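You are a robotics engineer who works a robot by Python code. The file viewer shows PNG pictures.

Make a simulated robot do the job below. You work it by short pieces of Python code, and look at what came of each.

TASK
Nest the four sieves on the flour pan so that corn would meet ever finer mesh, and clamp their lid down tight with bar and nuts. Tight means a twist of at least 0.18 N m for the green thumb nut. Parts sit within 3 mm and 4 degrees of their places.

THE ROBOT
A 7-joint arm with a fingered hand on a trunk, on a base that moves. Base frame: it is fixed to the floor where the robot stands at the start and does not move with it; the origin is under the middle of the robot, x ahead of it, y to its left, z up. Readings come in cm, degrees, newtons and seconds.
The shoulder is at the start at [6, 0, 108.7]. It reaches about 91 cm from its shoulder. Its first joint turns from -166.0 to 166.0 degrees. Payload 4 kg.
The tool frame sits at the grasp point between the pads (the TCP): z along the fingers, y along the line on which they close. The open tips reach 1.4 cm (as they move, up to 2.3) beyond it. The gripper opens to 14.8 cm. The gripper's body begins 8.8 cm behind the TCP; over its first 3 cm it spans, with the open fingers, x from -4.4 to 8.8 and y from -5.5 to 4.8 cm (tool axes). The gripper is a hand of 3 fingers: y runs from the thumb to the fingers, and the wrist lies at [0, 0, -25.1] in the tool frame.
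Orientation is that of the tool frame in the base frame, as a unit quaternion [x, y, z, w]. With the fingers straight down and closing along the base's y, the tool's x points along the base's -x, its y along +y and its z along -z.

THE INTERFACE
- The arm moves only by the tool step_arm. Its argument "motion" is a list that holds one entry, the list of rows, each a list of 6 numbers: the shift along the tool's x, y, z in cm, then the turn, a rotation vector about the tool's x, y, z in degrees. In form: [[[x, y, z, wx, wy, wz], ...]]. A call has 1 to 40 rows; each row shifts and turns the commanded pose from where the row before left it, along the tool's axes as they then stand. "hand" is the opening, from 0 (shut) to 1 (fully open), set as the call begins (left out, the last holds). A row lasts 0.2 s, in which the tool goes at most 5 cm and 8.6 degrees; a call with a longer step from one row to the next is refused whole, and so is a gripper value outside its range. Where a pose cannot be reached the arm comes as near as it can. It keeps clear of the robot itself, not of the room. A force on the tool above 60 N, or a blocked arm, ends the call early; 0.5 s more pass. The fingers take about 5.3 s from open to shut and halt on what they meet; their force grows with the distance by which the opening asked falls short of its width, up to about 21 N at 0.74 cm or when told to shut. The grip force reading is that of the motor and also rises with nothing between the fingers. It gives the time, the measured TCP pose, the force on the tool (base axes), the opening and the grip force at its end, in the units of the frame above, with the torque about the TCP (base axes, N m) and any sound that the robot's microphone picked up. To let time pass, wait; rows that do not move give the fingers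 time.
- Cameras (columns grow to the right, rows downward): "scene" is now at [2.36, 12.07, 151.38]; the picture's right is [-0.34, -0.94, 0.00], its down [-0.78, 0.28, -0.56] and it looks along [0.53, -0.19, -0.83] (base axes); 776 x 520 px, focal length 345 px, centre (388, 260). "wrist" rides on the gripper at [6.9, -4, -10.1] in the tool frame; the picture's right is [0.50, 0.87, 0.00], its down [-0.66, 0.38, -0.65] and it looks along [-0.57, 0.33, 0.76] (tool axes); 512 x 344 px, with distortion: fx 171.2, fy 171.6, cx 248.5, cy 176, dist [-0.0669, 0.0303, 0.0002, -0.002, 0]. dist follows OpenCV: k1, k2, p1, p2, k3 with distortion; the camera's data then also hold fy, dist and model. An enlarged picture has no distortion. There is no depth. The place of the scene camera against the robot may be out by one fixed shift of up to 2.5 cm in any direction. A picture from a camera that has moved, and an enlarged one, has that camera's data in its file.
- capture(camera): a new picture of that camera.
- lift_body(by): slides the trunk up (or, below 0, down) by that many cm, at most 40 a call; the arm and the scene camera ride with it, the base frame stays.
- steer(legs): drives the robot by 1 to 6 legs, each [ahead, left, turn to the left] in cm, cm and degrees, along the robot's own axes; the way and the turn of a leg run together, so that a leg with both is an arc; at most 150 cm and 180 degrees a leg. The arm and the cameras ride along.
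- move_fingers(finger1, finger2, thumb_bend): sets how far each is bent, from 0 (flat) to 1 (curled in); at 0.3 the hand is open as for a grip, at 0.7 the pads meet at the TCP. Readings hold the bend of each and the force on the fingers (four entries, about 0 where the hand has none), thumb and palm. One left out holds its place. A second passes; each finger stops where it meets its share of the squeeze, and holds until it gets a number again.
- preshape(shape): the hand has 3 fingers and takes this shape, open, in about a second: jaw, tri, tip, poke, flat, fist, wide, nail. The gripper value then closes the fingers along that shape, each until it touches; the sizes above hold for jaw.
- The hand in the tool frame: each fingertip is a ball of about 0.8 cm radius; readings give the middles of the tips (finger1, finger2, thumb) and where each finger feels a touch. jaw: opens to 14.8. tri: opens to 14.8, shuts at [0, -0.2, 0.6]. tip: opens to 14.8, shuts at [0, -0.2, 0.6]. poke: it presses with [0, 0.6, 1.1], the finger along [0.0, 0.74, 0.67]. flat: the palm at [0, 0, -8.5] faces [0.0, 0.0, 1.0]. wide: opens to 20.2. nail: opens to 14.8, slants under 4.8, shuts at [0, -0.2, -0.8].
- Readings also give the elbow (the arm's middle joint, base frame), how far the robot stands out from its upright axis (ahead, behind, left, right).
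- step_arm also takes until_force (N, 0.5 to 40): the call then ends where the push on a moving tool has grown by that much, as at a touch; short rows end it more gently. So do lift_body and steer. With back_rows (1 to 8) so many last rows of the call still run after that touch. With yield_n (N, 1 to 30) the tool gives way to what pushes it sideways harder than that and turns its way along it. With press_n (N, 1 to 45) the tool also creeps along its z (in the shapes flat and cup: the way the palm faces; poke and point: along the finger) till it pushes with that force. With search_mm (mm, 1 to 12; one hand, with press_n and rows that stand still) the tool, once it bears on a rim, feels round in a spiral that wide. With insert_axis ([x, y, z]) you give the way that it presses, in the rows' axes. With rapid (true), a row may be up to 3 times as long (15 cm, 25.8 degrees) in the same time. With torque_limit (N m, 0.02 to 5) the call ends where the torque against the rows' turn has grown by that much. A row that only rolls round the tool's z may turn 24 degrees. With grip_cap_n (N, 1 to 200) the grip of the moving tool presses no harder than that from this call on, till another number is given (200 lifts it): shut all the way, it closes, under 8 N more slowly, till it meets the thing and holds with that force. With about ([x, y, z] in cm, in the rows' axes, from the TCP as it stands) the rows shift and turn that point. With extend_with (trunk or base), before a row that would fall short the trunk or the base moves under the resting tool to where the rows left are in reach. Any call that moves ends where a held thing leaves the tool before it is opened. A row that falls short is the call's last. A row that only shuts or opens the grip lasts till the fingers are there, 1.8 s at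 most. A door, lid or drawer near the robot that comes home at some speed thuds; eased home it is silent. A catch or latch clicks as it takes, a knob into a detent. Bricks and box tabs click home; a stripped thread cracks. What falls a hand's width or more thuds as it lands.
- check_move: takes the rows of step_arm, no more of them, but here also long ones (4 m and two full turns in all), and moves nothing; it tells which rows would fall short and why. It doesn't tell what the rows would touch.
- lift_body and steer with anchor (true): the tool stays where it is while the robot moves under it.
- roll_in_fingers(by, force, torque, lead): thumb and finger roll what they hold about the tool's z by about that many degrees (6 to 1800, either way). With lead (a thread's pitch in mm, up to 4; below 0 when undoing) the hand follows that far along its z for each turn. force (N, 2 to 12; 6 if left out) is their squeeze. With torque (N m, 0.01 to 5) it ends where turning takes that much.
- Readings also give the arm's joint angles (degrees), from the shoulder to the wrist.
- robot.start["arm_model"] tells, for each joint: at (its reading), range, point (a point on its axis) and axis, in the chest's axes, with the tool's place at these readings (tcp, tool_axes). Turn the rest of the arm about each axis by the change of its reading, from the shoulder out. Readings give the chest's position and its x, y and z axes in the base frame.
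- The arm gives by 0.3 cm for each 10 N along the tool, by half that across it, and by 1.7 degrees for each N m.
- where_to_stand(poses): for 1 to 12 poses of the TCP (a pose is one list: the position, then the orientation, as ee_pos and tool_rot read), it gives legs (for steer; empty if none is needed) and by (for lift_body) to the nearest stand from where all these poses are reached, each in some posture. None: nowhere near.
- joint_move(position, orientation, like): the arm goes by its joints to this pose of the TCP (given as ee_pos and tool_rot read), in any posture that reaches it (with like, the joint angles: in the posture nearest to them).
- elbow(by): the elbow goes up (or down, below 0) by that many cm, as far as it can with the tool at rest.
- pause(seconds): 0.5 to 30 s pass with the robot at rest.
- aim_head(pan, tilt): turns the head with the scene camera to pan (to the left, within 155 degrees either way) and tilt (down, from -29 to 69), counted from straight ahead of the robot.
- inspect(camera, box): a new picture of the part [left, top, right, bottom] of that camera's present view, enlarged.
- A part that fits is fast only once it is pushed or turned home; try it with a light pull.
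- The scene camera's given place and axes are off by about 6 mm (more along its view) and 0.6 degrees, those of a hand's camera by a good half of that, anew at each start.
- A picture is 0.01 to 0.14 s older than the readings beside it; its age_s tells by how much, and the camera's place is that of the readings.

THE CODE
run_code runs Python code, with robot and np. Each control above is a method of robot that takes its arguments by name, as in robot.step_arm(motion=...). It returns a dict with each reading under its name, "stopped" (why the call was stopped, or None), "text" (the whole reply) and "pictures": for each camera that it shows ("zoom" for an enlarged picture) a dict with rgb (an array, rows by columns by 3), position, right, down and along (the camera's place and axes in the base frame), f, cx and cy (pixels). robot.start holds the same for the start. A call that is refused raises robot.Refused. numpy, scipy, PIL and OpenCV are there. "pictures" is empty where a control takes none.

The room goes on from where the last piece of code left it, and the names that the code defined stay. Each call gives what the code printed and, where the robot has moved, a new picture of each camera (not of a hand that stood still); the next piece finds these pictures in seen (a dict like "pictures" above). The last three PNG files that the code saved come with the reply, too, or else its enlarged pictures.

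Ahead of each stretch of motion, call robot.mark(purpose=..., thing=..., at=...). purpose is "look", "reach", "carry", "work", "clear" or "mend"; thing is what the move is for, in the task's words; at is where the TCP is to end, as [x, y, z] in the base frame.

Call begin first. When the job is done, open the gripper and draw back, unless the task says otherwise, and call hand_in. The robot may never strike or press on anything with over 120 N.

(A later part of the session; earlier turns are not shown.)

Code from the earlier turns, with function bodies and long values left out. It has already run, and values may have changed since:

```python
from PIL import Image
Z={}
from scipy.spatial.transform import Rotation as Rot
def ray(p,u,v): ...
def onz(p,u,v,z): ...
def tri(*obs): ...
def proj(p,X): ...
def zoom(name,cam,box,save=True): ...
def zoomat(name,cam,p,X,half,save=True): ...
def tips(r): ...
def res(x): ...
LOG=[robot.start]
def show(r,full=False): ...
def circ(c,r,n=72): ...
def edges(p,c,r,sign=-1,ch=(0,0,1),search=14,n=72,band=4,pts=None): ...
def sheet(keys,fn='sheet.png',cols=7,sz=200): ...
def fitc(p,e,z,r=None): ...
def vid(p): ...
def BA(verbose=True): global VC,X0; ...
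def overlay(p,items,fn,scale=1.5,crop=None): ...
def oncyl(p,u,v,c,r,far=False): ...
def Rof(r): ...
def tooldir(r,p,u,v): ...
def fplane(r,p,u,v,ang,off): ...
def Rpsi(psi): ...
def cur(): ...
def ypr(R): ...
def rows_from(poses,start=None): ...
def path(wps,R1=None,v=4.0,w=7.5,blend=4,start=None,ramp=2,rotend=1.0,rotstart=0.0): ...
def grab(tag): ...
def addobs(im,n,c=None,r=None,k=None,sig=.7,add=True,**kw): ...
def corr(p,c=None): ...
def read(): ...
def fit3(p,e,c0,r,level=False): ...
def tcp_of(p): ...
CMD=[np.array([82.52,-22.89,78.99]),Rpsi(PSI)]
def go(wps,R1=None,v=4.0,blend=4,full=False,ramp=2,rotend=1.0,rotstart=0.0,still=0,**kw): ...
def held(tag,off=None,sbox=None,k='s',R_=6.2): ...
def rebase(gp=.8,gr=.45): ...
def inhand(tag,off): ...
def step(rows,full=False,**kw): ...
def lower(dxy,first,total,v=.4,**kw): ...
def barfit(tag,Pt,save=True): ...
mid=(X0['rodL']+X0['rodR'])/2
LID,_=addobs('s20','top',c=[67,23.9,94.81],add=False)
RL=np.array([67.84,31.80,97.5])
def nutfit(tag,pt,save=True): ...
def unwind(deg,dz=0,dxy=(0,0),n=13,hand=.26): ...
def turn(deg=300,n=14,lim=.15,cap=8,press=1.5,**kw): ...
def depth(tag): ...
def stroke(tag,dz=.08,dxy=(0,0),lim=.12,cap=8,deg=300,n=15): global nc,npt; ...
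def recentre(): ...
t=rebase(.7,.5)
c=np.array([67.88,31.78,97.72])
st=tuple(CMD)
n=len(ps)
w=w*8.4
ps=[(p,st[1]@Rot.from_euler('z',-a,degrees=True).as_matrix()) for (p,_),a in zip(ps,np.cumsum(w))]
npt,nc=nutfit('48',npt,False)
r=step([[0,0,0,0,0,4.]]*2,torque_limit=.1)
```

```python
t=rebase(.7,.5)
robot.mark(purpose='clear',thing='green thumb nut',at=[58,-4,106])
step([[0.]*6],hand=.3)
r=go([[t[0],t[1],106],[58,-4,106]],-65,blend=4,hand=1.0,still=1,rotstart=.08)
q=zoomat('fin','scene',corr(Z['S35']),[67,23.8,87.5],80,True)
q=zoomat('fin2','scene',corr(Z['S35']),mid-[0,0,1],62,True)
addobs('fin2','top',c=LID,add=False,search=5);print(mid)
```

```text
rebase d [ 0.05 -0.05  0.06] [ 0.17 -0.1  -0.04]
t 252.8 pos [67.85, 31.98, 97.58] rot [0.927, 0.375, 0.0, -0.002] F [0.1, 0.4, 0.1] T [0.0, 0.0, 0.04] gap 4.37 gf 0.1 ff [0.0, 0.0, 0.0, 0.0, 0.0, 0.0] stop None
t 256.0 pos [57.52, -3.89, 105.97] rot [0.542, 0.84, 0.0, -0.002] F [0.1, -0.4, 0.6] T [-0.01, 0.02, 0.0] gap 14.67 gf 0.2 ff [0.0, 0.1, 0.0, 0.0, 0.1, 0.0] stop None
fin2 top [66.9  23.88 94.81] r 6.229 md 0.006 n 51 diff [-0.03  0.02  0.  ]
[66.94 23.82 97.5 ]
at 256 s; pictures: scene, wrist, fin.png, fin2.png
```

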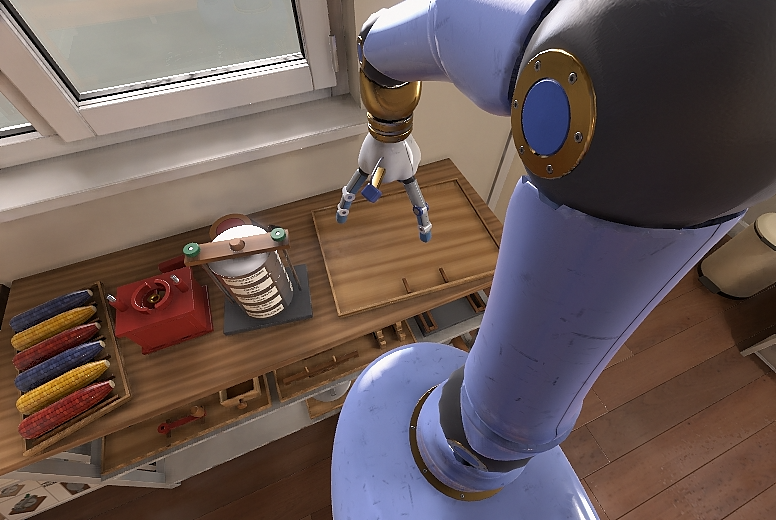

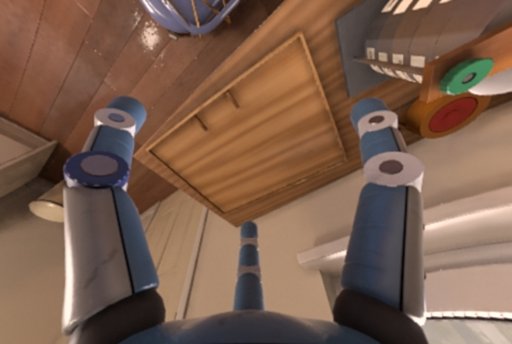

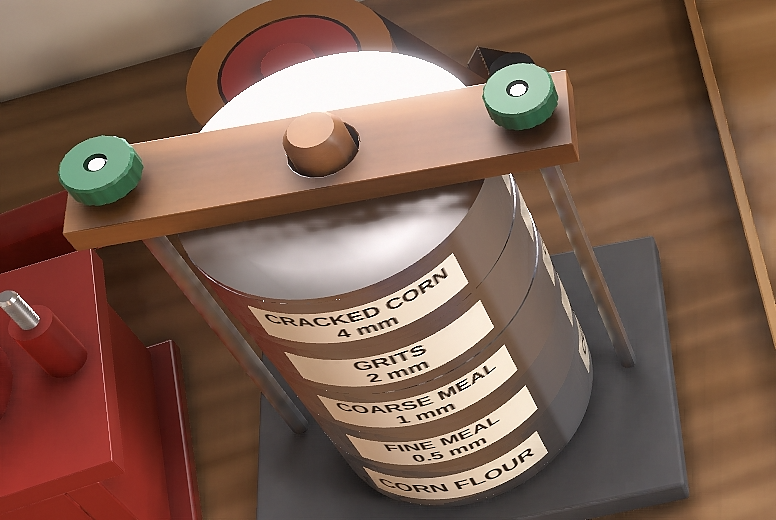

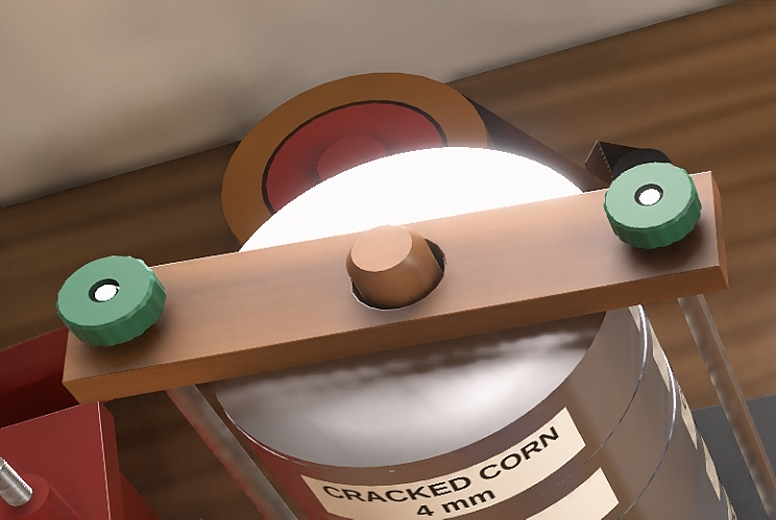

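Request:
hand_in()

```text
Handed in.
```

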